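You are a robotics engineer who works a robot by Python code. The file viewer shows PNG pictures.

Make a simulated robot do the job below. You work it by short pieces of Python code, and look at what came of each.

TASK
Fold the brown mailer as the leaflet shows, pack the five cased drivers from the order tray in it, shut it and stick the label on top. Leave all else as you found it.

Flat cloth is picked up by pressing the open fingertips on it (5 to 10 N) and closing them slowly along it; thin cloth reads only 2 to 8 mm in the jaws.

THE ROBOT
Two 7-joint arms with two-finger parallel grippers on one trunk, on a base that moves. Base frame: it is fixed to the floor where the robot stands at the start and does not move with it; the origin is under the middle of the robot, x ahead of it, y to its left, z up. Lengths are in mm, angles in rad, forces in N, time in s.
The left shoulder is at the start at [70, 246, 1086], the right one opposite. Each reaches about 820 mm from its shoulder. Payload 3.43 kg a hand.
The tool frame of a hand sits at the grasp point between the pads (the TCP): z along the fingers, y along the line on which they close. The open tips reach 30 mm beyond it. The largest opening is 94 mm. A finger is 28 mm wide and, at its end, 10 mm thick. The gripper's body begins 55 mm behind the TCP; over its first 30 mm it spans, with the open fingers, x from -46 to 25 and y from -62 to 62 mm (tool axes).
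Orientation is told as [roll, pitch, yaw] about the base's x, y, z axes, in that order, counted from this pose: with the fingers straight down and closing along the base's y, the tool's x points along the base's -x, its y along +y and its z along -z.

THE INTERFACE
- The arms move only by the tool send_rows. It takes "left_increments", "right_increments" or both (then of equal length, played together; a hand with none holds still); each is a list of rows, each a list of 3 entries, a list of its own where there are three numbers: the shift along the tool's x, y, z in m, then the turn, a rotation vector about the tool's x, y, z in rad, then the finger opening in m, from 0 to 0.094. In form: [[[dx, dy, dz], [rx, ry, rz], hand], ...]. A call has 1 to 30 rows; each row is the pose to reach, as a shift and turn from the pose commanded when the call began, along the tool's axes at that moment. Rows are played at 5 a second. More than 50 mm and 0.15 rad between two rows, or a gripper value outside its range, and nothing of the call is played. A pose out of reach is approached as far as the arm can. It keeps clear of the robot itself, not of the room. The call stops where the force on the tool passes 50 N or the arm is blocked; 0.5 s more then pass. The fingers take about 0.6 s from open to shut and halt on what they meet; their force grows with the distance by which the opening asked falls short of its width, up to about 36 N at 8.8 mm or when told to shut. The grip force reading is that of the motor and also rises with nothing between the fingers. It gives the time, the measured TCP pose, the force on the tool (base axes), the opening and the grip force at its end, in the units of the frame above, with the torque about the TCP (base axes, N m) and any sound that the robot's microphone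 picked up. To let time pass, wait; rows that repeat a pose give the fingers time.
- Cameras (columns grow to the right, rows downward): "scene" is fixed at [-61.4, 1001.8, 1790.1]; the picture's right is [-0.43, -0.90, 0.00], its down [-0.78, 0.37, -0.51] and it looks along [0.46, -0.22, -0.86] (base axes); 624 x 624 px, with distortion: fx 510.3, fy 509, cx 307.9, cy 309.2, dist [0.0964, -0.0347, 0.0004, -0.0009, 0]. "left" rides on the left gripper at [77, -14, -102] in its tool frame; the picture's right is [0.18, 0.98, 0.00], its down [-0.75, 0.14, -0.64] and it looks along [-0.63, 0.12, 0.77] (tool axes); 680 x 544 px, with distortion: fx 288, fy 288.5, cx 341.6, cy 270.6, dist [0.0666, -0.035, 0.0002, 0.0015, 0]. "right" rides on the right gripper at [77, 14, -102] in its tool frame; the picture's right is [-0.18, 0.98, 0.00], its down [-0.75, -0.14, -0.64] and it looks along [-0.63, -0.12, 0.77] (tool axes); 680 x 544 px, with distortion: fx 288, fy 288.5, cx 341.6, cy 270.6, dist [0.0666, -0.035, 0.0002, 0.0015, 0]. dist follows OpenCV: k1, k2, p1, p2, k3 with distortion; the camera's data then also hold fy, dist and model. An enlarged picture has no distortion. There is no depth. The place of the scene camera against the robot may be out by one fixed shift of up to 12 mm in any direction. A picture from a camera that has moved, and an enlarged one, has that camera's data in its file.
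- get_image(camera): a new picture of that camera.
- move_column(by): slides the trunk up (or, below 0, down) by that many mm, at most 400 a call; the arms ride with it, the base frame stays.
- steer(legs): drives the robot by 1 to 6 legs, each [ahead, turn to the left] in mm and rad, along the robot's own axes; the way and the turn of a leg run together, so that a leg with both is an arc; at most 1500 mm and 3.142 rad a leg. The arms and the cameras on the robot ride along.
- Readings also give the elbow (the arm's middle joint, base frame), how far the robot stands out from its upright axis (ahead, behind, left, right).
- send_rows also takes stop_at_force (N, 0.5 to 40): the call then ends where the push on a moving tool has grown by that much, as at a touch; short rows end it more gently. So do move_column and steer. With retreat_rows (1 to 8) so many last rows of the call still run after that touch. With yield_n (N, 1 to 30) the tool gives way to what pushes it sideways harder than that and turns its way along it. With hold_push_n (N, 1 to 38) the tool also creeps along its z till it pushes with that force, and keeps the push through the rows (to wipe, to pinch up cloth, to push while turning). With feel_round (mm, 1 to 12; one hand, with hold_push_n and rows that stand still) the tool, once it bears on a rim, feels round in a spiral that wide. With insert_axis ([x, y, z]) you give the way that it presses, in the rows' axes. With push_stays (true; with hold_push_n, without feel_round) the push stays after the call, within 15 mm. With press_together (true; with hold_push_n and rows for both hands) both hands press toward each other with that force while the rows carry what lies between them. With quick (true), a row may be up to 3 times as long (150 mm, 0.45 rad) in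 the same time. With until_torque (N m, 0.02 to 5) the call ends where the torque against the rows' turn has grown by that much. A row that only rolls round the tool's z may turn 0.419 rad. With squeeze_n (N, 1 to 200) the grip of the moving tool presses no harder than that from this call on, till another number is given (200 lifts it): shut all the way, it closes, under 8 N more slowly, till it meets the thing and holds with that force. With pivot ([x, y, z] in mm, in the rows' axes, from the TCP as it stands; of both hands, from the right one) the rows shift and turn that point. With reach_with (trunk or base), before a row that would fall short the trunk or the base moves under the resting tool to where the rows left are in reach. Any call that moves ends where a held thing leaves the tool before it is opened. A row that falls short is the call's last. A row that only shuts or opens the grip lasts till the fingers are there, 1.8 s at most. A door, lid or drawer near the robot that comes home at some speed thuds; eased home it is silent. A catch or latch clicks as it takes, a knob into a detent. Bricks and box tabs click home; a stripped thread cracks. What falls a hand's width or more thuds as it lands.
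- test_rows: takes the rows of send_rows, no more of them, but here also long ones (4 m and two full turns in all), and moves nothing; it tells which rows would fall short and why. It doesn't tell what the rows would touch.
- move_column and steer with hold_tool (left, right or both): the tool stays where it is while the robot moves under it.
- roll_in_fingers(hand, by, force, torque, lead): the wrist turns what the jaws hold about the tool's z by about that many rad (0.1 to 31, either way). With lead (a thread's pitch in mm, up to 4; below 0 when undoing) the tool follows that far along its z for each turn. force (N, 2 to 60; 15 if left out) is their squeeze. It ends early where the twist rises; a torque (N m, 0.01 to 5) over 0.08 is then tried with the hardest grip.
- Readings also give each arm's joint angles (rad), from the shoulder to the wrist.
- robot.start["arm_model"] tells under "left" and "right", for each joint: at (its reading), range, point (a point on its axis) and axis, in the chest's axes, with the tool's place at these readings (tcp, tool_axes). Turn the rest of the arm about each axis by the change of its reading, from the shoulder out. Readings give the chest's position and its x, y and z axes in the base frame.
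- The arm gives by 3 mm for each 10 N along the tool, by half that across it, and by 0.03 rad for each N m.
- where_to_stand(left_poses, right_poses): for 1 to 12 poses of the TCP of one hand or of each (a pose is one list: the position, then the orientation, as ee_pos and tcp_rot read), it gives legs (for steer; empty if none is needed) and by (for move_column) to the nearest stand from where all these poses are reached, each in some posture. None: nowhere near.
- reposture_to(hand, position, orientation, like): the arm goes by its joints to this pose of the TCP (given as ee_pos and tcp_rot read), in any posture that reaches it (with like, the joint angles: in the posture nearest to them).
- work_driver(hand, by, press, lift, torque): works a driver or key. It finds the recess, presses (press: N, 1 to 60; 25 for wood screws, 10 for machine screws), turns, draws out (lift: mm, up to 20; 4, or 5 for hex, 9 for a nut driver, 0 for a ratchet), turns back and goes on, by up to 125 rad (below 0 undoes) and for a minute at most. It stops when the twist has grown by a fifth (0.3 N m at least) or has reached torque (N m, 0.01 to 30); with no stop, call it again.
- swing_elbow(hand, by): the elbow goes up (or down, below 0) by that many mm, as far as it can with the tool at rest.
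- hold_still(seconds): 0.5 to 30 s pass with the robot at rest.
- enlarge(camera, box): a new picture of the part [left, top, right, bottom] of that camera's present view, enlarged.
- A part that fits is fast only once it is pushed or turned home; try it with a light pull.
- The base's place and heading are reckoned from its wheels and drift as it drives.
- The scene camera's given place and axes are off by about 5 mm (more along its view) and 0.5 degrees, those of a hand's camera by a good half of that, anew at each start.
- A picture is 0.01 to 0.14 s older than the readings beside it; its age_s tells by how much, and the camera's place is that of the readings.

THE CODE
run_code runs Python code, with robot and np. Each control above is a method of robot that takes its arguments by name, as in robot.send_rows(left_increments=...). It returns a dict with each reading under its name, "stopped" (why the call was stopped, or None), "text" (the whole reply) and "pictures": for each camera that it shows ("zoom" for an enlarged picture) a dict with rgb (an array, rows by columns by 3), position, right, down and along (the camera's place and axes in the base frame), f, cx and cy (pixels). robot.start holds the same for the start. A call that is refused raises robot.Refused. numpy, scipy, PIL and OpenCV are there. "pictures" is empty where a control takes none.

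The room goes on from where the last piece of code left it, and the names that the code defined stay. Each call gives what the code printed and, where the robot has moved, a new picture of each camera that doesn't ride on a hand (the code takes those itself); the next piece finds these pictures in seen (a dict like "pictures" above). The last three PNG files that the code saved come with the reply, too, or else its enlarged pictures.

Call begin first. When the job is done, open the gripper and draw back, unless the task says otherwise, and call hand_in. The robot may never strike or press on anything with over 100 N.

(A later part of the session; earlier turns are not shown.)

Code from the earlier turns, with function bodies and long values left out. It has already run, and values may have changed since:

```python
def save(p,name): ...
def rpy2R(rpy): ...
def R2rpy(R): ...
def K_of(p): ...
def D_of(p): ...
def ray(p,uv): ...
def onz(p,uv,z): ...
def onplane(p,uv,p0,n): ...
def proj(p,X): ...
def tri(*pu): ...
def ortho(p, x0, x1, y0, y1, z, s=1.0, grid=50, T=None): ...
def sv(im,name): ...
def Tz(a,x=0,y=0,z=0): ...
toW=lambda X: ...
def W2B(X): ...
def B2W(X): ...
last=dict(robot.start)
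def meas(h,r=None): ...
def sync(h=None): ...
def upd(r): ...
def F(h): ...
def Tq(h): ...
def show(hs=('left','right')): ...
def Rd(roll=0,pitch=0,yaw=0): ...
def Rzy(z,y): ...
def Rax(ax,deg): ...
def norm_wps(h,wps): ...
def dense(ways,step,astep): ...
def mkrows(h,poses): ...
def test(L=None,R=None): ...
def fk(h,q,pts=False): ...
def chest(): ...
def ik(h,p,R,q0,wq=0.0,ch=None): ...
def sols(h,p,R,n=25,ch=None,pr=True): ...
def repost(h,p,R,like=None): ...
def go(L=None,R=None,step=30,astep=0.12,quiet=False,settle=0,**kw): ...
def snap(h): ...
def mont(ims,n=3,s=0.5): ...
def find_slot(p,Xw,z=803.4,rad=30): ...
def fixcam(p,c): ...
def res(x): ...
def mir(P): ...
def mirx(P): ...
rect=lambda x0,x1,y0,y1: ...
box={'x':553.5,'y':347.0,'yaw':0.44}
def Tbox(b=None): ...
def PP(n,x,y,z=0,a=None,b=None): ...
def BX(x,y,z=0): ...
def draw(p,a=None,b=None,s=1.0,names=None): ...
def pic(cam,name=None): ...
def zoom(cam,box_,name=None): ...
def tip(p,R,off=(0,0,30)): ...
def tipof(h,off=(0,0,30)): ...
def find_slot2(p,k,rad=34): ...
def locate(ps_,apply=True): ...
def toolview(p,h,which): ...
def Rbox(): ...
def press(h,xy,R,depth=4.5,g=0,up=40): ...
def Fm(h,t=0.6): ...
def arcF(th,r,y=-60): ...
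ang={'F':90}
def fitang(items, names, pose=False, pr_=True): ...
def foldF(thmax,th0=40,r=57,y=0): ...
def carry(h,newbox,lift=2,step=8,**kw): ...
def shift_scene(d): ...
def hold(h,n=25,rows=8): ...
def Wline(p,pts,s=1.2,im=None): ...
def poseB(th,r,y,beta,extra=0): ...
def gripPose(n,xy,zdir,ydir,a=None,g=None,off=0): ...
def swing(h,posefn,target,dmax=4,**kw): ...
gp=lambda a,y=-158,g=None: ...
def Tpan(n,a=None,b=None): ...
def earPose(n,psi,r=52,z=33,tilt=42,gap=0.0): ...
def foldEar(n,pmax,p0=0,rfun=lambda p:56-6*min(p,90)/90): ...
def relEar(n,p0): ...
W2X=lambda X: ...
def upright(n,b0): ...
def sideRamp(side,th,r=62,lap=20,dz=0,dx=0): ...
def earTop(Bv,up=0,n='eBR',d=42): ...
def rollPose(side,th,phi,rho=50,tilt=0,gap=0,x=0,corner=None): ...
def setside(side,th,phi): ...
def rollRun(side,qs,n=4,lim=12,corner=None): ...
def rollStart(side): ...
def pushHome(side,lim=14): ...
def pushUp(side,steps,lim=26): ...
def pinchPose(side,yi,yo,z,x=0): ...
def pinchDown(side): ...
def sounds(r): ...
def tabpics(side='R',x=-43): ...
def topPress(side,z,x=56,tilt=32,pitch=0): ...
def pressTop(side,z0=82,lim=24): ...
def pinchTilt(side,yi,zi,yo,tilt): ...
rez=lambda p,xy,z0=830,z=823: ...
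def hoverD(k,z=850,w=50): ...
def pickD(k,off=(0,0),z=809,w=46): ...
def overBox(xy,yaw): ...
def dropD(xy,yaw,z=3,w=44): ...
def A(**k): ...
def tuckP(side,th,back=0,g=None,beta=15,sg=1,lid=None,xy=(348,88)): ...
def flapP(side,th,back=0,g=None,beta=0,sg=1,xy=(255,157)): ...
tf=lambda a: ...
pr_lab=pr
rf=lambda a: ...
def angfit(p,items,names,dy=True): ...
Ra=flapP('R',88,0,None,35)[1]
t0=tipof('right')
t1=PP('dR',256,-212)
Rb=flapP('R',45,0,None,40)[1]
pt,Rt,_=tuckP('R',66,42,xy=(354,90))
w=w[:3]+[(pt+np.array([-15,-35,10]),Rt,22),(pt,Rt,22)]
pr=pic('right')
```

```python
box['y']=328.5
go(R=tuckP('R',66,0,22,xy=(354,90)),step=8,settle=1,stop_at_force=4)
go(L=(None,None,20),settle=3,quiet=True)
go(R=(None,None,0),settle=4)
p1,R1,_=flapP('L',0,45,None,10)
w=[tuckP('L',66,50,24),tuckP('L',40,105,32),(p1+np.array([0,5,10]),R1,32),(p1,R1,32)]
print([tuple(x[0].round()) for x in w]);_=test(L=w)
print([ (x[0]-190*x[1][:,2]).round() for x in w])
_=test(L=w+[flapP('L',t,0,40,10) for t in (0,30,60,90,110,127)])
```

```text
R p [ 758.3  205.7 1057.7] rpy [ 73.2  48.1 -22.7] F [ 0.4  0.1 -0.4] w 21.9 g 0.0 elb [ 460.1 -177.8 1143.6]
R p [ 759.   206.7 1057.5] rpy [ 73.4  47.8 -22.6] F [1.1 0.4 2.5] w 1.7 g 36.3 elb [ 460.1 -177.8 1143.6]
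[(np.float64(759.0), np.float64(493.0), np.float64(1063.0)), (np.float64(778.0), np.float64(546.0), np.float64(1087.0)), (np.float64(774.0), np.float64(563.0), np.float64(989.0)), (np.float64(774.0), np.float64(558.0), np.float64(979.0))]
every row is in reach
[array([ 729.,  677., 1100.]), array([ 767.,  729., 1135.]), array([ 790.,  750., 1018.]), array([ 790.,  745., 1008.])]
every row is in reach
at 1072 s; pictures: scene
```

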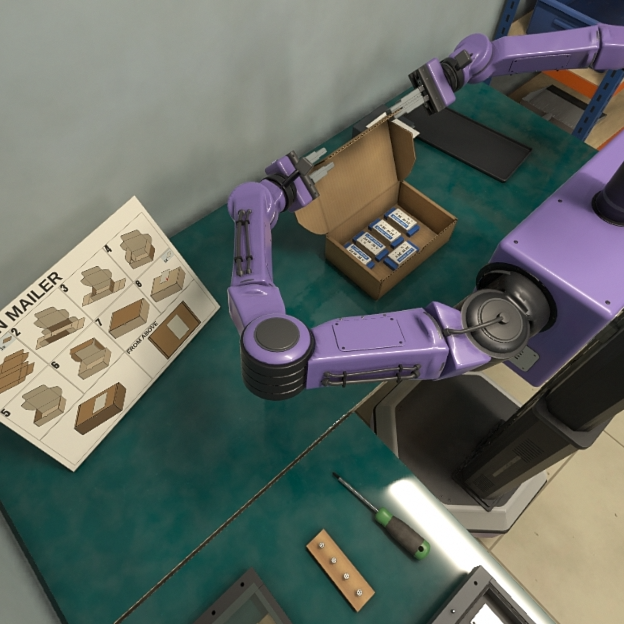

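```python
ps=pic('scene')
def u15(u,v): return ((u+0.5)/1.5-0.5,(v+0.5)/1.5-0.5)
X,e=tri((ps,(135,196)),(pr,u15(610,49)));print(B2W(X),e)
for uv in[(219,306),(74,471)]: print(B2W(onz(ps,uv,803)))
X,e=tri((ps,(219,306)),(pr_lab,u15(574,137)));print(B2W(X),e)
print(B2W(onz(pr_lab,u15(690,30),803)))
```

```text
[ 921.9  755.1 1067.4] [1.3, 1.3]
[782.8 720.8 803. ]
[ 684.5 1128.9  803. ]
[781.5 722.2 808. ] [1.4, 1.4]
[968.  773.7 803. ]
at 1072 s; pictures: none, as the robot has not moved
```

```python
p1,R1,_=flapP('L',0,38,None,10)
w=[tuckP('L',66,45,24),tuckP('L',45,90,32),(p1+np.array([0,8,25]),R1,32),(p1,R1,32)]
go(L=w,step=15,settle=2)
pl=pic('left');sv(draw(pl,s=1.5),'a.png')
```

```text
L p [773.5 550.3 975.7] rpy [ 71.   62.2 157.7] F [-0.4  0.4 -0.4] w 31.7 g 0.1 elb [ 497.1  788.2 1151.9]
at 1076 s; pictures: scene, a.png
```

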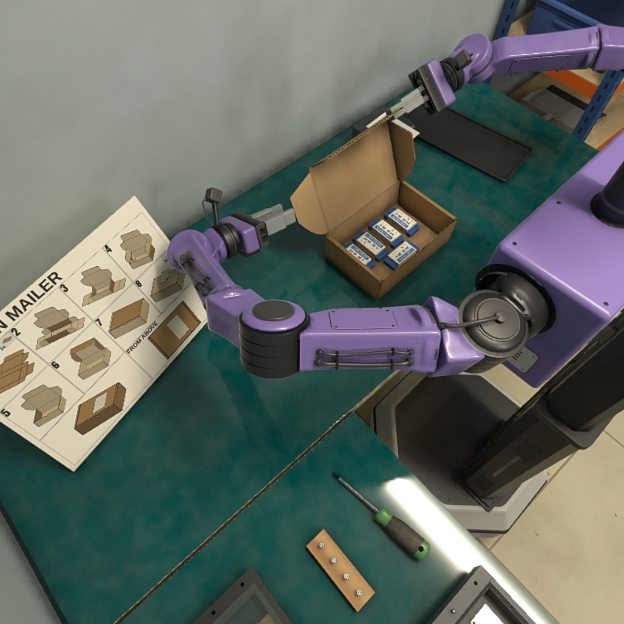

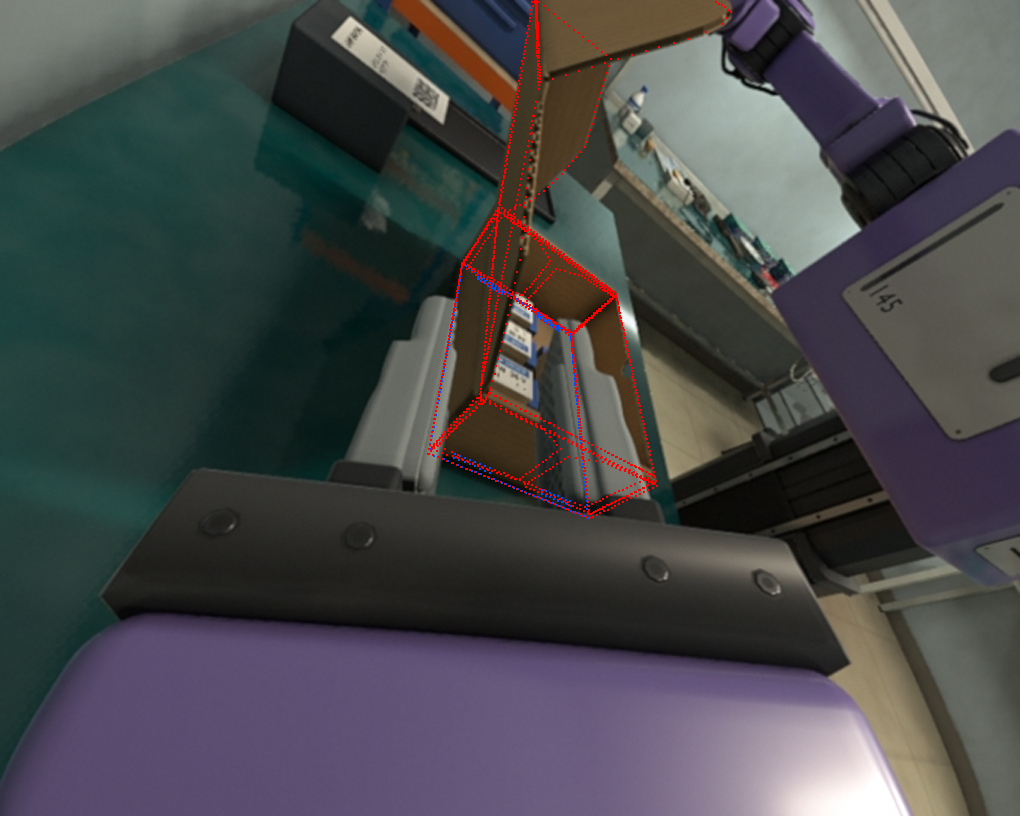

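```python
ang['dL']=1
lf=lambda a:flapP('L',a['dL'],0,None,16,xy=(255,160))
go(L=[flapP('L',1,0,32,16,xy=(255,160))],step=6,astep=0.03,settle=1,stop_at_force=4)
go(L=(None,None,0),settle=4,squeeze_n=200)
print(F('left'),Tq('left'),F('right'))
for t in (30,60,90,110,125):
    r=swing('left',lf,{'dL':t})
    if r['stopped'] or 'out of reach' in r['text'] or np.linalg.norm(F('left'))>14: break
pl=pic('left');sv(draw(pl,s=1.5),'a.png')
z2=zoom('scene',[260,70,480,320]);sv(draw(z2),'b.png')
```

```text
L p [769.8 514.7 972.7] rpy [ 60.1  59.6 146.8] F [-0.2 -0.4 -0.3] w 31.7 g 0.1 elb [ 504.9  782.2 1167.8]
L p [769.3 514.7 972.7] rpy [ 59.4  59.8 146. ] F [-0.6 -0.8  0.7] w 1.8 g 36.3 elb [ 502.6  779.5 1167.8]
[-0.6 -0.8  0.7] [ 0.  -0.3 -0.1] [ 2.2 -0.5  0.4]
{'dL': 30} F [-1.6 -1.3 -0.5] T [-0.0, -0.27, -0.31] w 1.8 other [2.8 1.2 0.3]
{'dL': 60} F [-1.5 -1.3 -1.2] T [-0.08, -0.3, -0.24] w 1.8 other [2.3 0.3 0.2]
{'dL': 90} F [-2.5 -2.1 -1.5] T [0.06, -0.09, -0.25] w 1.8 other [ 2.6  1.4 -0.5]
{'dL': 110} F [-0.6 -1.6 -0.6] T [0.01, -0.1, -0.22] w 1.8 other [ 1.3  2.  -0.6]
{'dL': 125} F [-2.2 -3.9 -1.3] T [-0.02, -0.13, -0.24] w 1.8 other [ 1.4  3.7 -0.2]
at 1090 s; pictures: scene, a.png, b.png
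```

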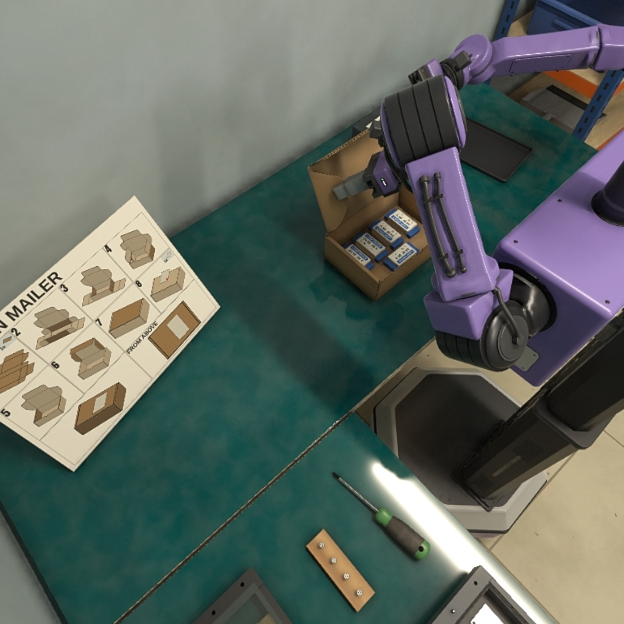

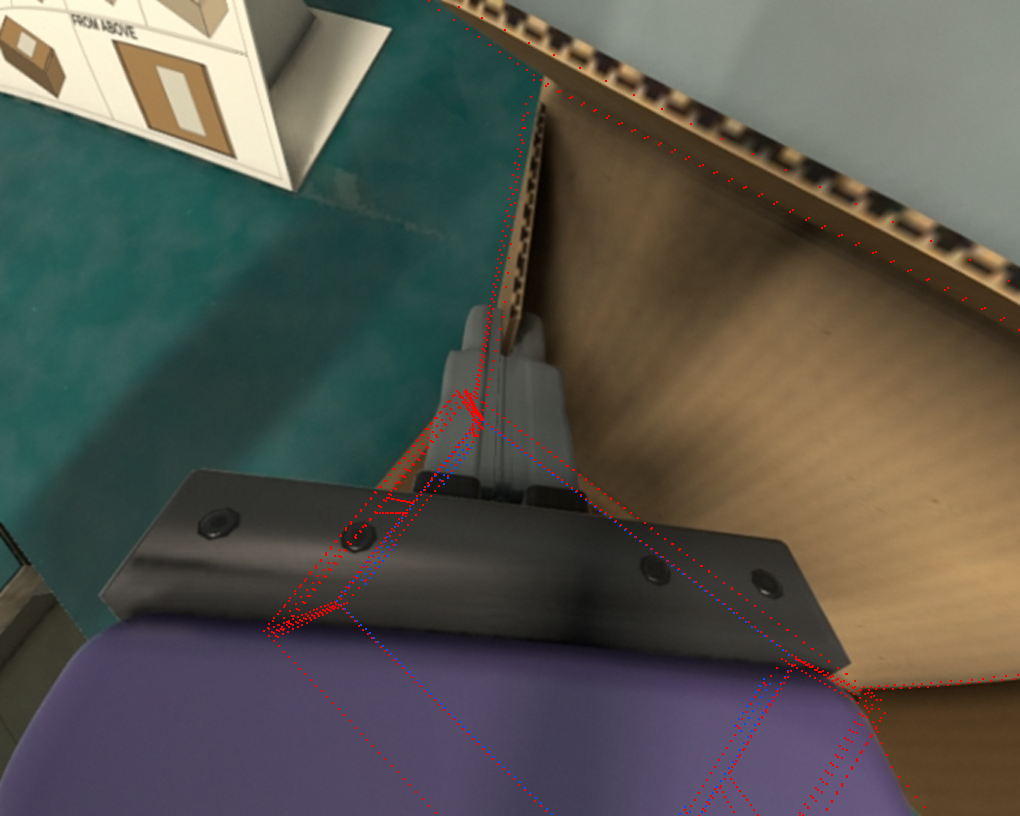

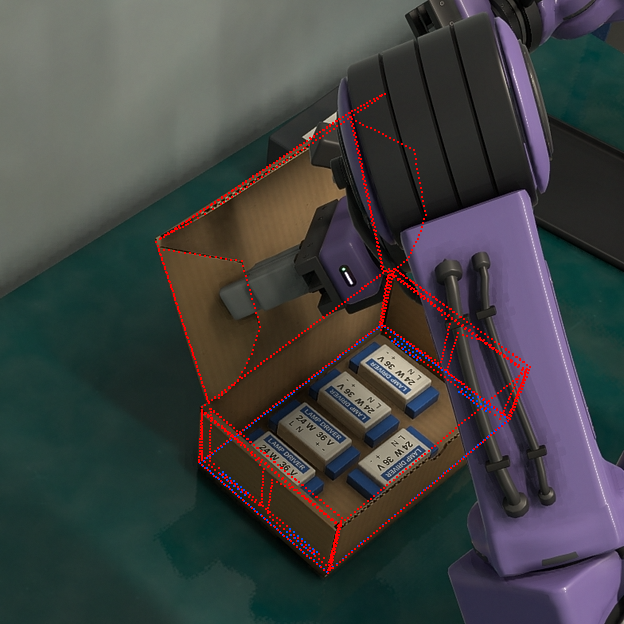

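```python
swing('left',lf,{'dL':88})
go(L=(None,None,30),settle=4)
pl=pic('left');sv(draw(pl,s=1.5),'a.png')
z=zoom('left',[270,30,410,260]);sv(draw(z),'b.png')
for n,xy in [('dL',(286,180)),('dL',(308,115.5)),('lid',(314,115)),('dL',(225,180))]: print(proj(z,W2B(PP(n,*xy))))
```

```text
{'dL': 88} F [-0.9 -0.5 -0.7] T [0.1, -0.17, -0.17] w 1.8 other [ 1.9  2.  -0.2]
L p [ 703.2  445.4 1005.9] rpy [  1.7  47.8 178.8] F [-0.9 -0.1  0.5] w 29.8 g 0.0 elb [ 467.8  694.8 1347.5]
[[344.7 432.2]]
[[382.9  98. ]]
[[394.9  59. ]]
[[295.9 619.2]]
at 1094 s; pictures: scene, a.png, b.png
```

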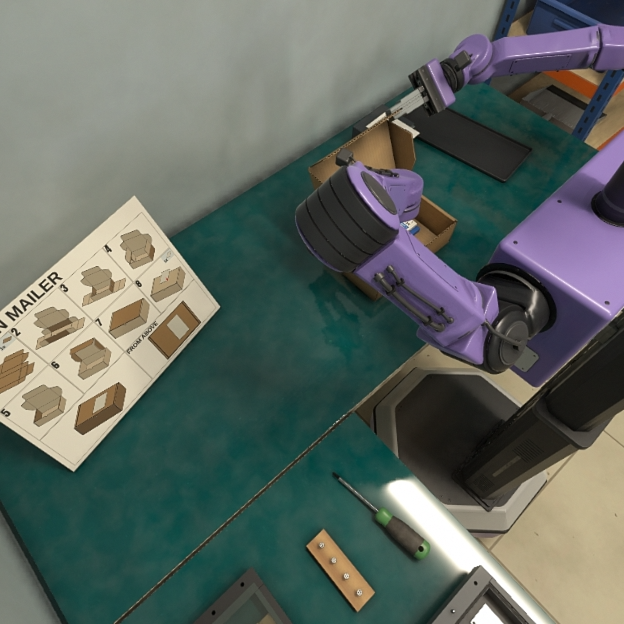

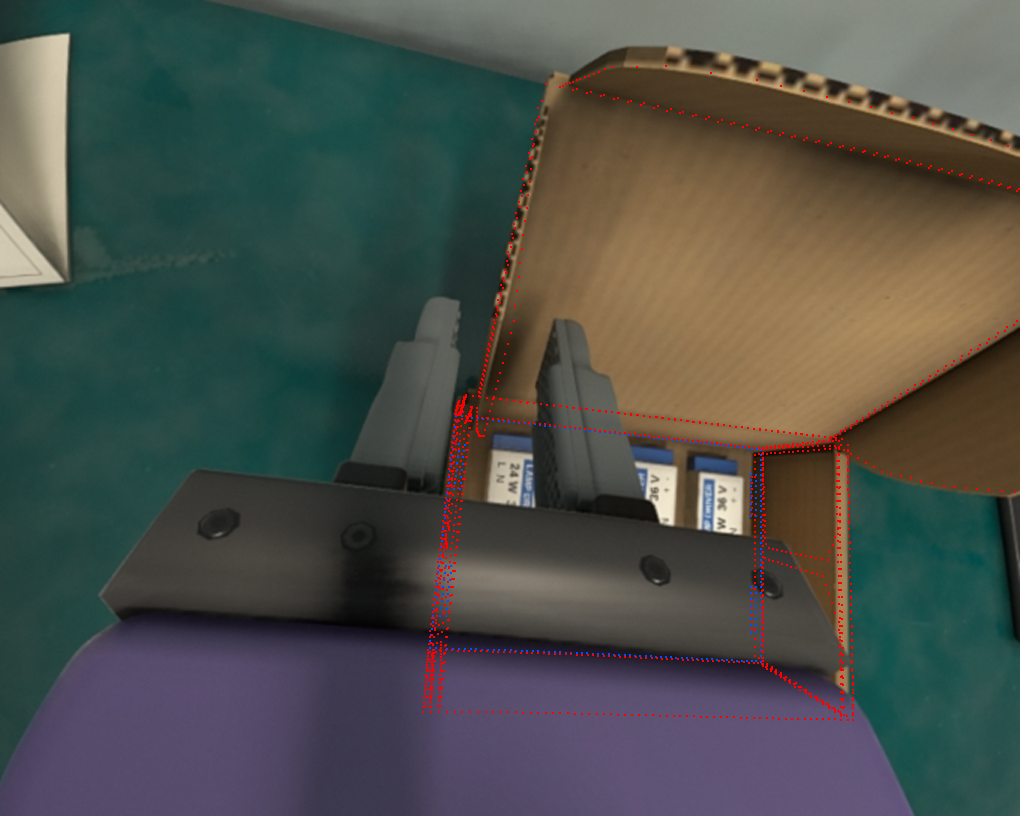

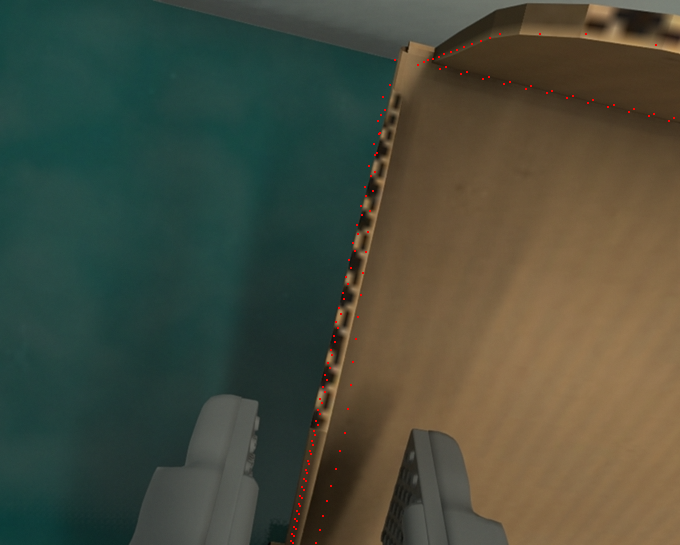

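```python
go(L=(None,None,0),settle=4,quiet=True)
swing('left',lf,{'dL':127})
swing('left',lf,{'dL':88})
go(L=(None,None,30),settle=4,quiet=True)
z=zoom('left',[270,30,410,260]);sv(draw(z),'b.png')
Ra=flapP('L',88,0,None,35)[1];t1=PP('dL',256,212);Rb=flapP('L',50,0,None,45)[1]
w=[(tip(PP('dL',258,180),Ra),Ra,32),(tip(t1,Ra),Ra,32),(tip(t1+np.array([-20,70,20]),Rb),Rb,32)]
r=test(L=w)
if 'every row' in r['text']: go(L=w,step=15,settle=1)
_=test(R=[tuckP('R',66,0,xy=(354,90),lid=l) for l in (0,20,40,55,60)])
```

```text
{'dL': 127} F [-1.2 -2.6 -0.5] T [-0.23, -0.03, -0.18] w 1.8 other [0.7 2.5 0.5]
{'dL': 88} F [-0.4 -0.6  0.3] T [0.18, -0.08, -0.16] w 1.8 other [2.2 3.2 0.3]
every row is in reach
L p [ 654.4  529.2 1056.4] rpy [ 18.   23.5 149.5] F [-0.6 -0.2  0.3] w 31.8 g 0.1 elb [ 369.4  839.4 1214.9]
right hand would fall short: row 2, 3, 4, 5 (row 2: joint 5, 7 at its end (1 is at the shoulder); short by 42.0 mm and 0.244 rad; another posture of the arm reaches the last pose; with reach_with the robot looks for a place from which the rows are in reach)
at 1105 s; pictures: scene, b.png
```

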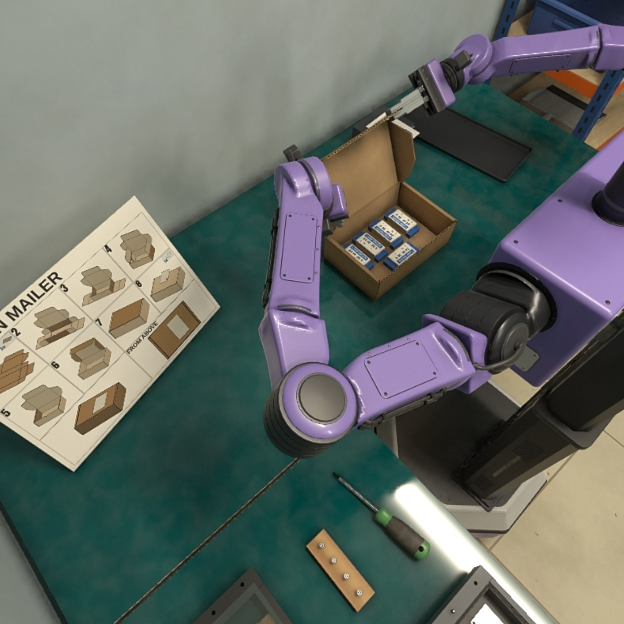

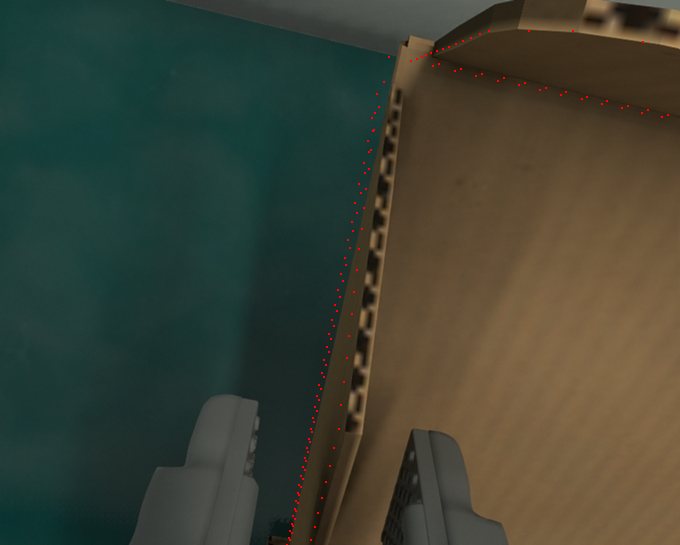

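```python
ang['dL']=87.5
print(last['right_joint angles'],last['left_joint angles'])
pb,Rb_,_=tuckP('R',66,50,xy=(354,90))
for sgn in (1,-1):
    w=[(pb,Rb_,22)]+[(pb,Rb_@Rax([0,0,1],sgn*k),22) for k in (60,120,180)]+[tuckP('R',66,0,22,sg=-1,xy=(354,90),lid=l) for l in (-23,0,20,40,55,60)]
    print(sgn);_=test(R=w)
print(Rb_.round(2))
```

```text
[1.639, 1.154, 1.365, 1.888, 2.8, 0.74, -2.454] [2.663, 1.299, 0.688, 2.243, 1.731, 1.3, -0.201]
1
right hand would fall short: row 7, 8, 9, 10 (row 7: joint 3, 5 at its end (1 is at the shoulder); short by 12.0 mm and 0.052 rad; another posture of the arm reaches the last pose; with reach_with the robot looks for a place from which the rows are in reach)
-1
right hand would fall short: row 2, 3, 4, 5, 7, 8, 9, 10 (row 2: joint 3, 7 at its end (1 is at the shoulder); short by 1.0 mm and 0.157 rad; another posture of the arm reaches the last pose; with reach_with the robot looks for a place from which the rows are in reach)
[[-0.6  0.8  0.2]
 [ 0.3 -0.   1. ]
 [ 0.7  0.6 -0.2]]
at 1105 s; pictures: scene
```

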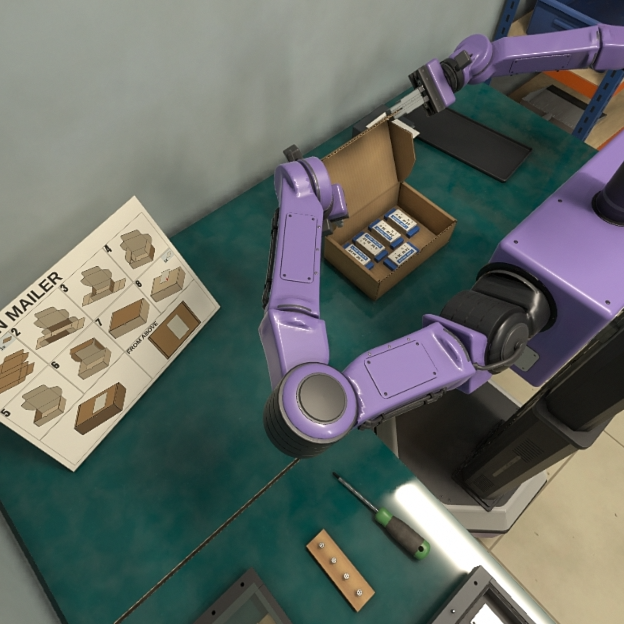

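```python
def touchP(n,xy,R,a=None,gap=0,g=0):
    T=Tpan(n,a);nn=T[:3,2];d=13*abs(nn@R[:,0])+9*abs(nn@R[:,1])+1.1+gap
    return (tip(PP(n,*xy,0,a=a)-nn*d,R),R,g)
def Rzx(z,x):
    z=np.array(z,float);z/=np.linalg.norm(z);x=np.array(x,float);x-=z*(x@z);x/=np.linalg.norm(x)
    return np.stack([x,np.cross(z,x),z],1)
rl=lambda a:tuckP('R',66,0,xy=(354,90),lid=a['lid'])
_=test(R=[rl({'lid':l}) for l in(-15,-10,-5,0,5,10,15)])
def RL(l):  # left hand's set on the lid, by lid angle
    t=np.clip((l-5)/50,0,1);return Rzx((-0.35+0.25*t,-0.72,-0.6),(0,0,1))
lt=lambda a,gap=0:touchP('lid',(280,60),RL(a['lid']),A(lid=a['lid']),gap)
print(meas('left'))
w=[(np.array([720,560,1070.]),RL(0),0),lt({'lid':0},25)]+[lt({'lid':l}) for l in (0,20,40,60,75,93)]
_=test(L=w);print([x[0].round() for x in w])
```

```text
right hand would fall short: row 7 (row 7: joint 3, 7 at its end (1 is at the shoulder); short by 10.0 mm and 0.052 rad; another posture of the arm reaches the last pose; with reach_with the robot looks for a place from which the rows are in reach)
(array([ 654.4,  529.2, 1056.4]), array([[ 0.8, -0.6,  0.2],
       [-0.5, -0.8, -0.5],
       [ 0.4,  0.3, -0.9]]))
every row is in reach
[array([ 720.,  560., 1070.]), array([ 779.,  409., 1018.]), array([ 754.,  409., 1019.]), array([ 705.,  410., 1018.]), array([ 665.,  411., 1004.]), array([630., 412., 977.]), array([612., 412., 949.]), array([602., 412., 909.])]
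at 1105 s; pictures: scene
```

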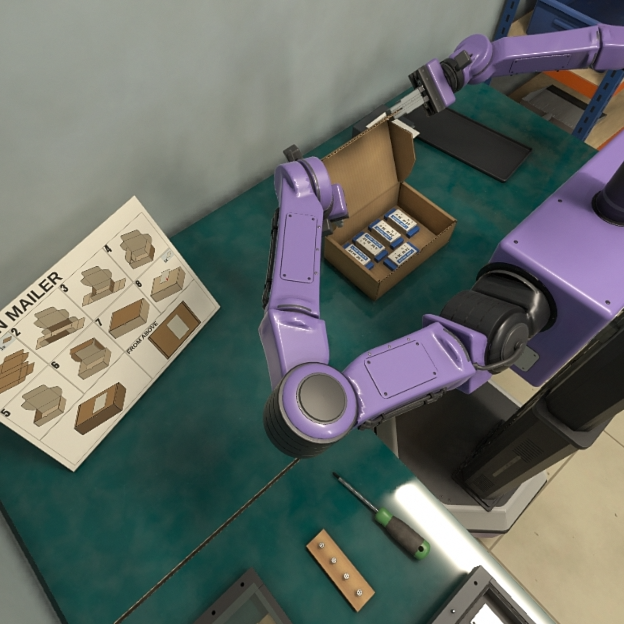

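```python
go(L=(np.array([760,520,1075.]),RL(0),0),settle=0)
swing('right',rl,{'lid':-8})
swing('right',rl,{'lid':8})
pl=pic('left');sv(draw(pl,s=1.5),'a.png')
z2=zoom('scene',[260,70,480,320]);sv(draw(z2),'b.png')
```

```text
L p [ 761.   518.5 1074.5] rpy [-0.1 53.3 63.7] F [ 0.7 -0.4 -0.4] w 0.0 g 28.3 elb [ 510.2  757.  1220.6]
{'lid': -8} F [ 0.7  2.  -1.8] T [-0.04, 0.04, -0.21] w 1.7 other [ 0.1 -1.1  0.3]
{'lid': 8} F [ 0.7 -0.8 -1.2] T [0.02, 0.09, -0.19] w 1.7 other [0.  0.  0.1]
at 1111 s; pictures: scene, a.png, b.png
```

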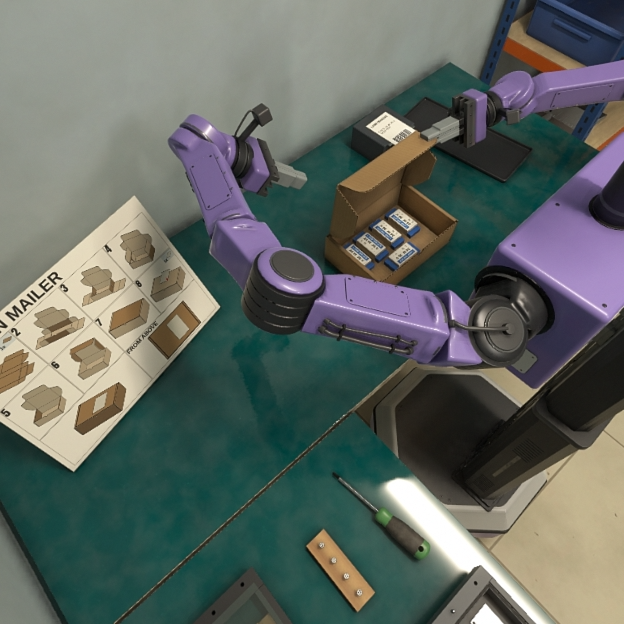

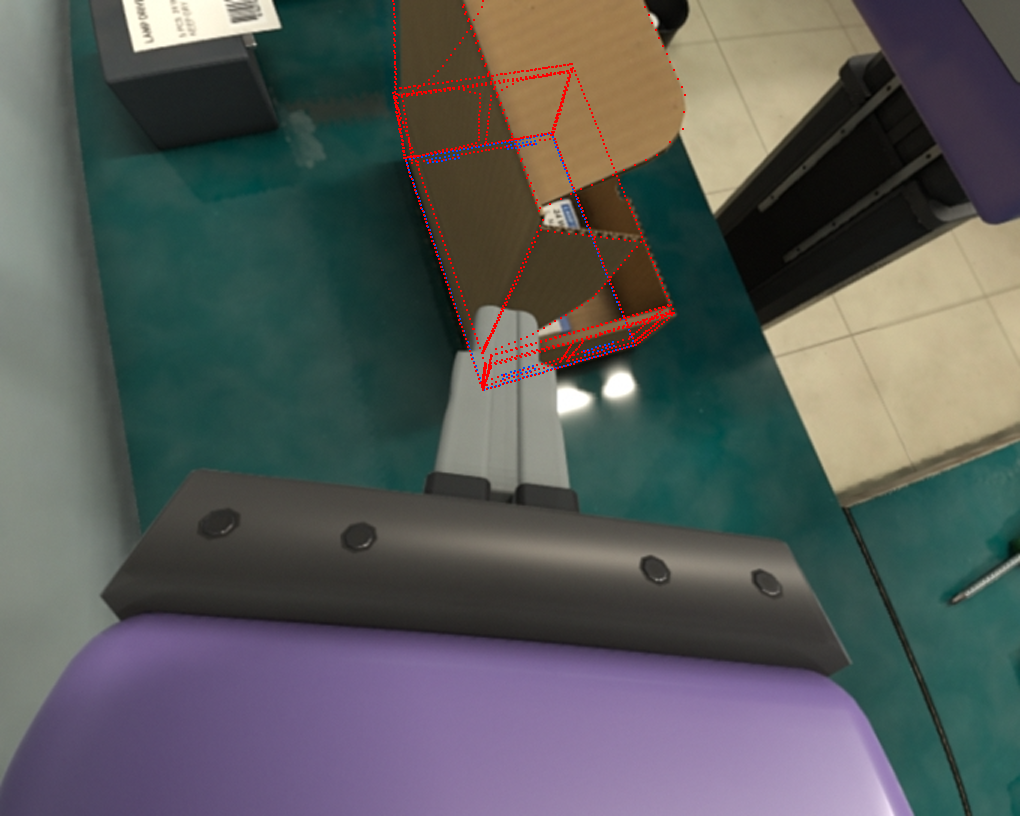

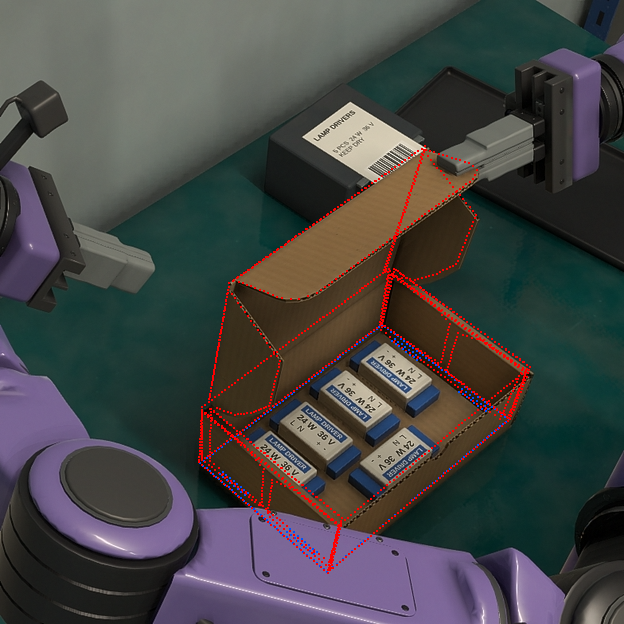

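```python
lt=lambda a,gap=0:touchP('lid',(280,72),RL(a['lid']),A(lid=a['lid']),gap)
p1=lt({'lid':8},25)
go(L=[(p1[0]+np.array([5,60,20]),p1[1],0),p1],step=15,quiet=True)
go(L=lt({'lid':8},0.5),step=4,settle=1,stop_at_force=3)
go(R=(None,None,20),settle=3,quiet=True)
go(R=tuckP('R',66,55,20,xy=(354,90),lid=8),step=10,settle=1)
show()
pl=pic('left');sv(draw(pl,s=1.5),'a.png')
pr=pic('right');sv(draw(pr,s=1.5),'b.png')
```

```text
L p [ 735.6  420.6 1019.2] rpy [ 0.2 53.2 64.9] F [-0.3 -0.5  0.3] w 0.0 g 28.2 elb [ 531.4  741.9 1205.7]
>> right hand out of reach, approached as far as the arm can: row 2 (row 2: joint 5, 7 at its end (1 is at the shoulder); short by 10.0 mm and 0.017 rad)
R p [ 657.6  199.9 1057. ] rpy [ 84.8  18.7 -16.6] F [1.8 0.1 0.1] w 19.8 g 0.0 elb [ 371.4 -210.5 1114.1]
L p [ 735.8  420.3 1019.2] rpy [ 0.2 53.2 64.9] F [-0.3 -0.1 -0.5] w 0.0 g 28.0 elb [ 529.1  742.1 1205.5]
R p [ 657.6  199.9 1057. ] rpy [ 84.8  18.7 -16.6] F [1.8 0.1 0.1] w 19.8 g 0.0 elb [ 371.4 -210.5 1114.1]
at 1117 s; pictures: scene, a.png, b.png
```

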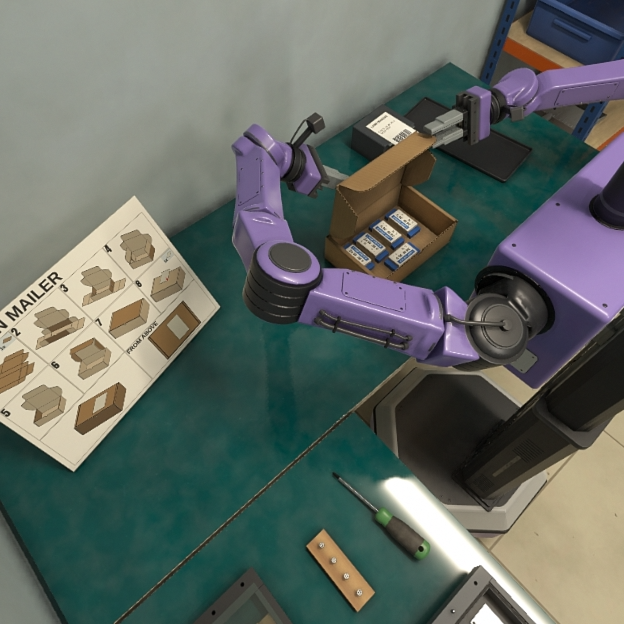

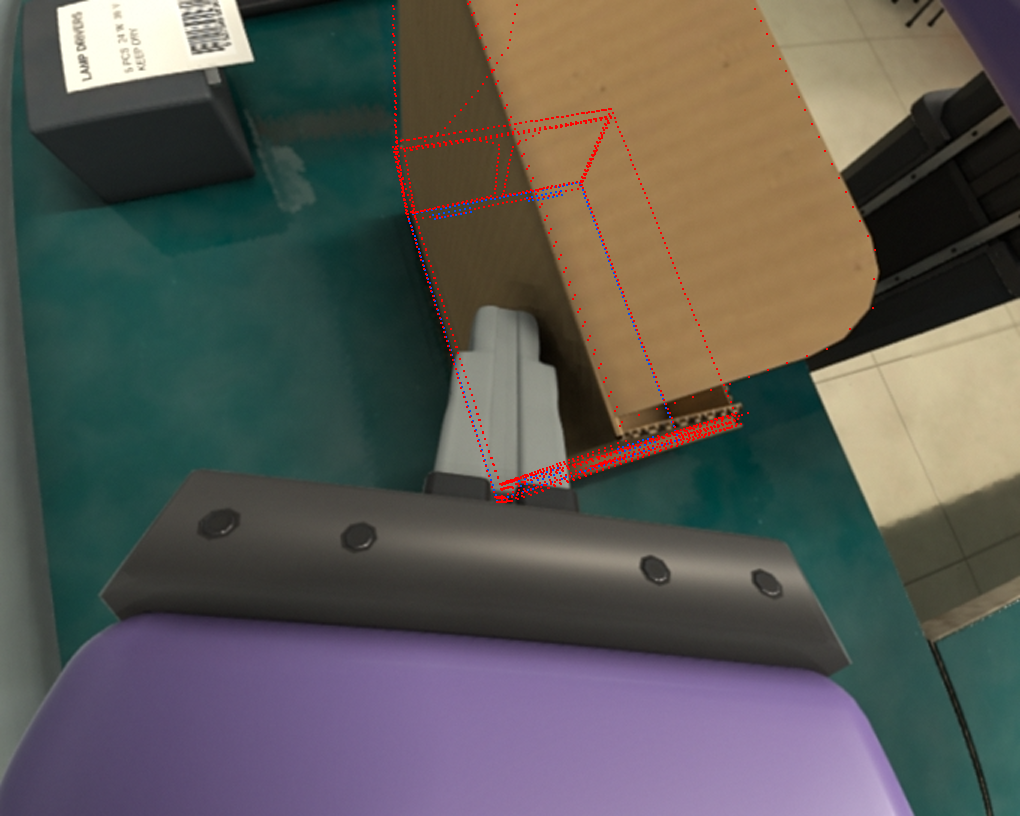

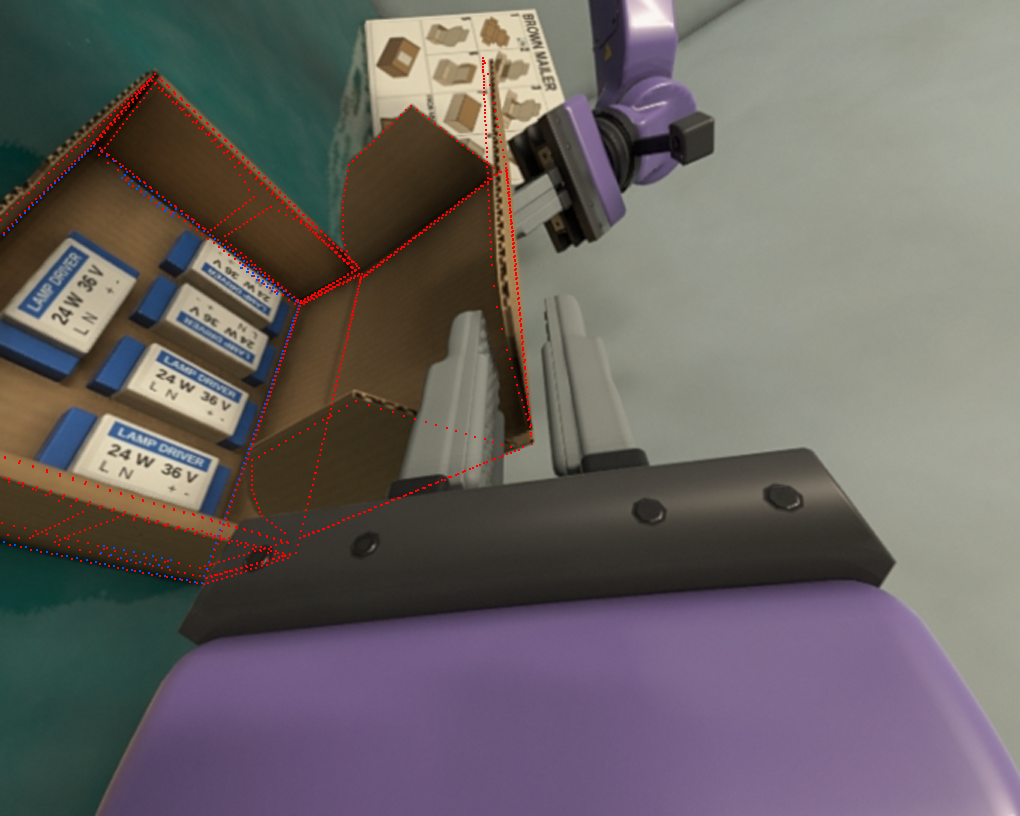

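```python
print(last['right_joint angles'])
for be in (5,-5,-15):
    w=[tuckP('R',66,0,22,beta=(15+be)/2,xy=(355,108),lid=8),tuckP('R',66,0,22,beta=be,xy=(355,135),lid=8)]
    Rn=tuckP('R',66,0,22,beta=be,lid=-25)[1];w.append((w[-1][0]+np.array([10,-40,10]),Rn,22))
    print(be);r=test(R=w)
    if 'every row' in r['text']: break
```

```text
[1.087, 1.484, 1.862, 2.321, 2.88, 0.527, -3.026]
5
right hand would fall short: row 2 (row 2: joint 3, 7 at its end (1 is at the shoulder); short by 15.0 mm and 0.052 rad; another posture of the arm reaches the last pose; with reach_with the robot looks for a place from which the rows are in reach)
-5
right hand would fall short: row 2 (row 2: joint 3, 7 at its end (1 is at the shoulder); short by 19.0 mm and 0.122 rad; another posture of the arm reaches the last pose; with reach_with the robot looks for a place from which the rows are in reach)
-15
right hand would fall short: row 2, 3 (row 2: joint 3, 7 at its end (1 is at the shoulder); short by 22.0 mm and 0.209 rad; another posture of the arm reaches the last pose; with reach_with the robot looks for a place from which the rows are in reach)
at 1117 s; pictures: scene
```

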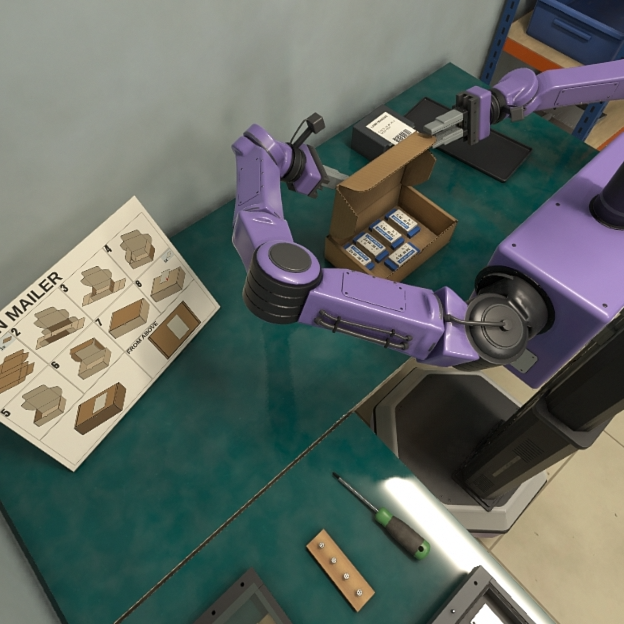

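```python
def tk(y,be,l):
    R=tuckP('R',66,0,22,beta=be,lid=l)[1];return (tip(PP('tuck',356,-y,0),R),R,22)
w=[tk(106,10,-4),tk(130,5,-10),tk(175,0,-30)]
r=test(R=w)
if 'every row' in r['text']: go(R=w,step=8,settle=1)
print(last['right_joint angles'])
```

```text
every row is in reach
R p [ 669.4  122.3 1047.4] rpy [90.1 57.1 -0.4] F [ 0.2 -0.1 -0.3] w 21.8 g 0.1 elb [ 374.1 -214.1 1113.2]
[1.133, 1.475, 1.78, 2.002, 2.793, 1.208, -2.697]
at 1120 s; pictures: scene
```

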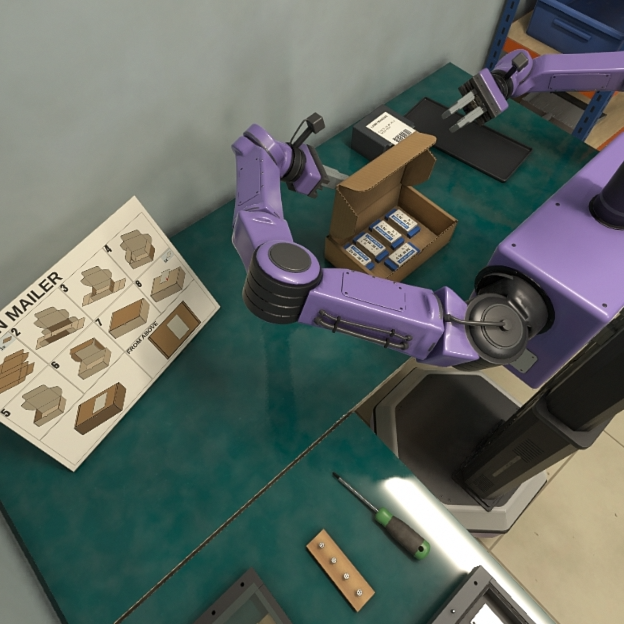

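```python
RT=Rzx((0.42,0.1,-0.9),(0,-1,0))
w=[(np.array([700,40,1060.]),Rzx((0.1,0.7,-0.7),(0.6,-0.6,0.4)),0),(np.array([660,60,1010.]),RT,0),(np.array([560,290,960.]),RT,0),touchP('tuck',(364,0),RT,A(lid=55,tuck=66)),touchP('tuck',(364,0),RT,A(lid=66,tuck=104)),touchP('tuck',(364,0),RT,A(lid=75,tuck=100))]
r=test(R=w);print([x[0].round() for x in w]);print(R2rpy(RT))
```

```text
right hand would fall short: row 2, 3, 4, 5, 6 (row 2: joint 7 at its end (1 is at the shoulder); short by 28.0 mm and 2.269 rad; another posture of the arm reaches the last pose; with reach_with the robot looks for a place from which the rows are in reach)
[array([ 700.,   40., 1060.]), array([ 660.,   60., 1010.]), array([560., 290., 960.]), array([539., 326., 982.]), array([548., 326., 931.]), array([542., 326., 906.])]
[-0.4 -0.1  1.6]
at 1120 s; pictures: scene
```

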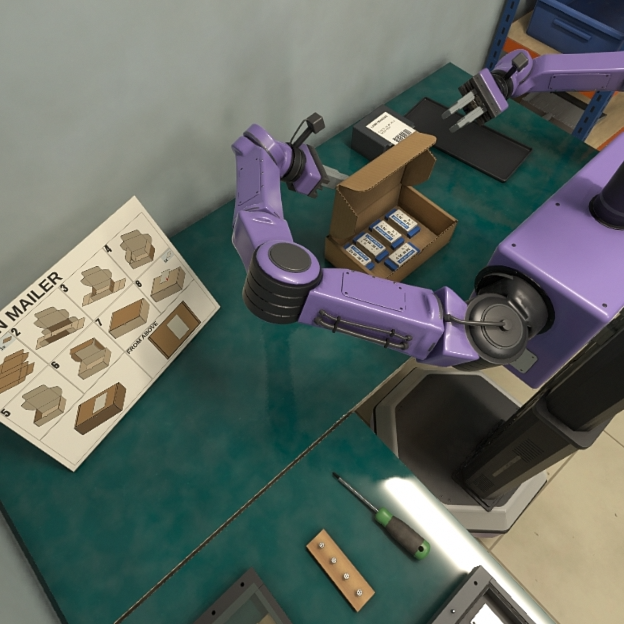

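```python
Rm=Rzx((0.3,0.6,-0.5),(0.7,0,0.7))
w=[(np.array([740,0,1100.]),Rm,0)]
r=test(R=w)
if 'every row' in r['text']:
    go(R=w,settle=1);print(last['right_joint angles'])
    repost('right',np.array([720,-40,1050.]),RT,like=[2.0,0.7,0.9,2.0,-0.6,-0.9,0.3])
    w=[(np.array([620,150,1000.]),RT,0),(np.array([550,290,980.]),RT,0),touchP('tuck',(364,0),RT,A(lid=55,tuck=66)),touchP('tuck',(364,0),RT,A(lid=66,tuck=104)),touchP('tuck',(364,0),RT,A(lid=75,tuck=100))]
    r=test(R=w)
```

```text
every row is in reach
R p [ 741.    -0.5 1095. ] rpy [ -40.8   37.9 -170.9] F [-0.4 -0.1  0.6] w 0.0 g 27.6 elb [ 356.9 -217.6 1133.6]
[1.344, 1.541, 2.026, 1.859, 1.925, 1.335, -0.534]
R p [ 720.1  -40.3 1050. ] rpy [-25.2  -5.   92.5] F [-0.1 -1.   0.2] w 0.0 g 27.6 elb [ 353.5 -215.7 1145.2]
  q [1.616, 1.546, 1.787, 2.112, -1.098, -1.644, -0.511]
right hand would fall short: row 1, 2, 3, 4, 5 (row 1: joint 4 at its end (1 is at the shoulder); short by 45.0 mm and 0.0 rad; another posture of the arm reaches the last pose; with reach_with the robot looks for a place from which the rows are in reach)
at 1127 s; pictures: scene
```

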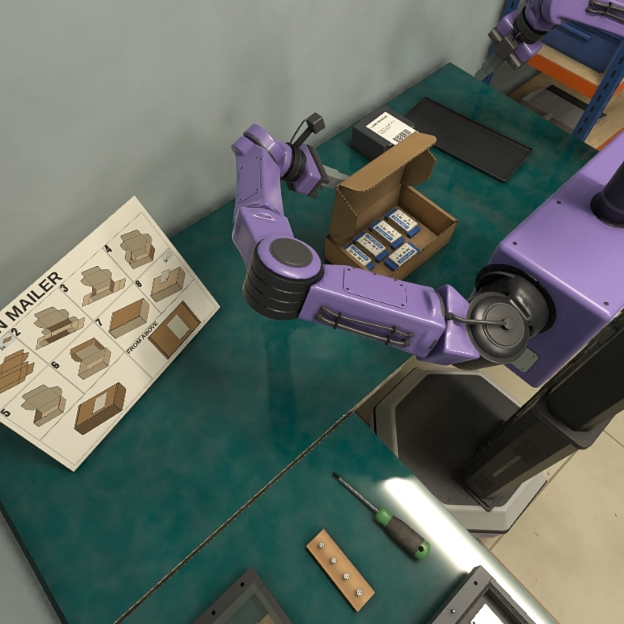

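```python
Rv=Rzx((0.0,0.62,-0.78),(0,-0.78,-0.62));Rv=Rzx((0.0,0.45,-0.89),(0,-1,0))
w=[(np.array([700,20,1010.]),Rv,0),(np.array([630,90,925.]),Rv,0)]
r=test(R=w)
if 'every row' in r['text']: go(R=w,settle=1)
swing('left',lt,{'lid':22},dmax=2.5)
pr=pic('right');sv(draw(pr,s=1.5),'a.png')
z2=zoom('scene',[290,110,470,310]);sv(draw(z2),'b.png')
```

```text
every row is in reach
R p [628.9  91.9 924.3] rpy [  0.1 -27.2  90.2] F [-0.  -0.4  1.3] w 0.0 g 28.3 elb [ 377.1 -213.9 1126.9]
{'lid': 22} F [ 0.6 -0.5 -0.6] T [-0.03, -0.01, 0.02] w 0.0 other [0.  0.1 0.5]
at 1132 s; pictures: scene, a.png, b.png
```

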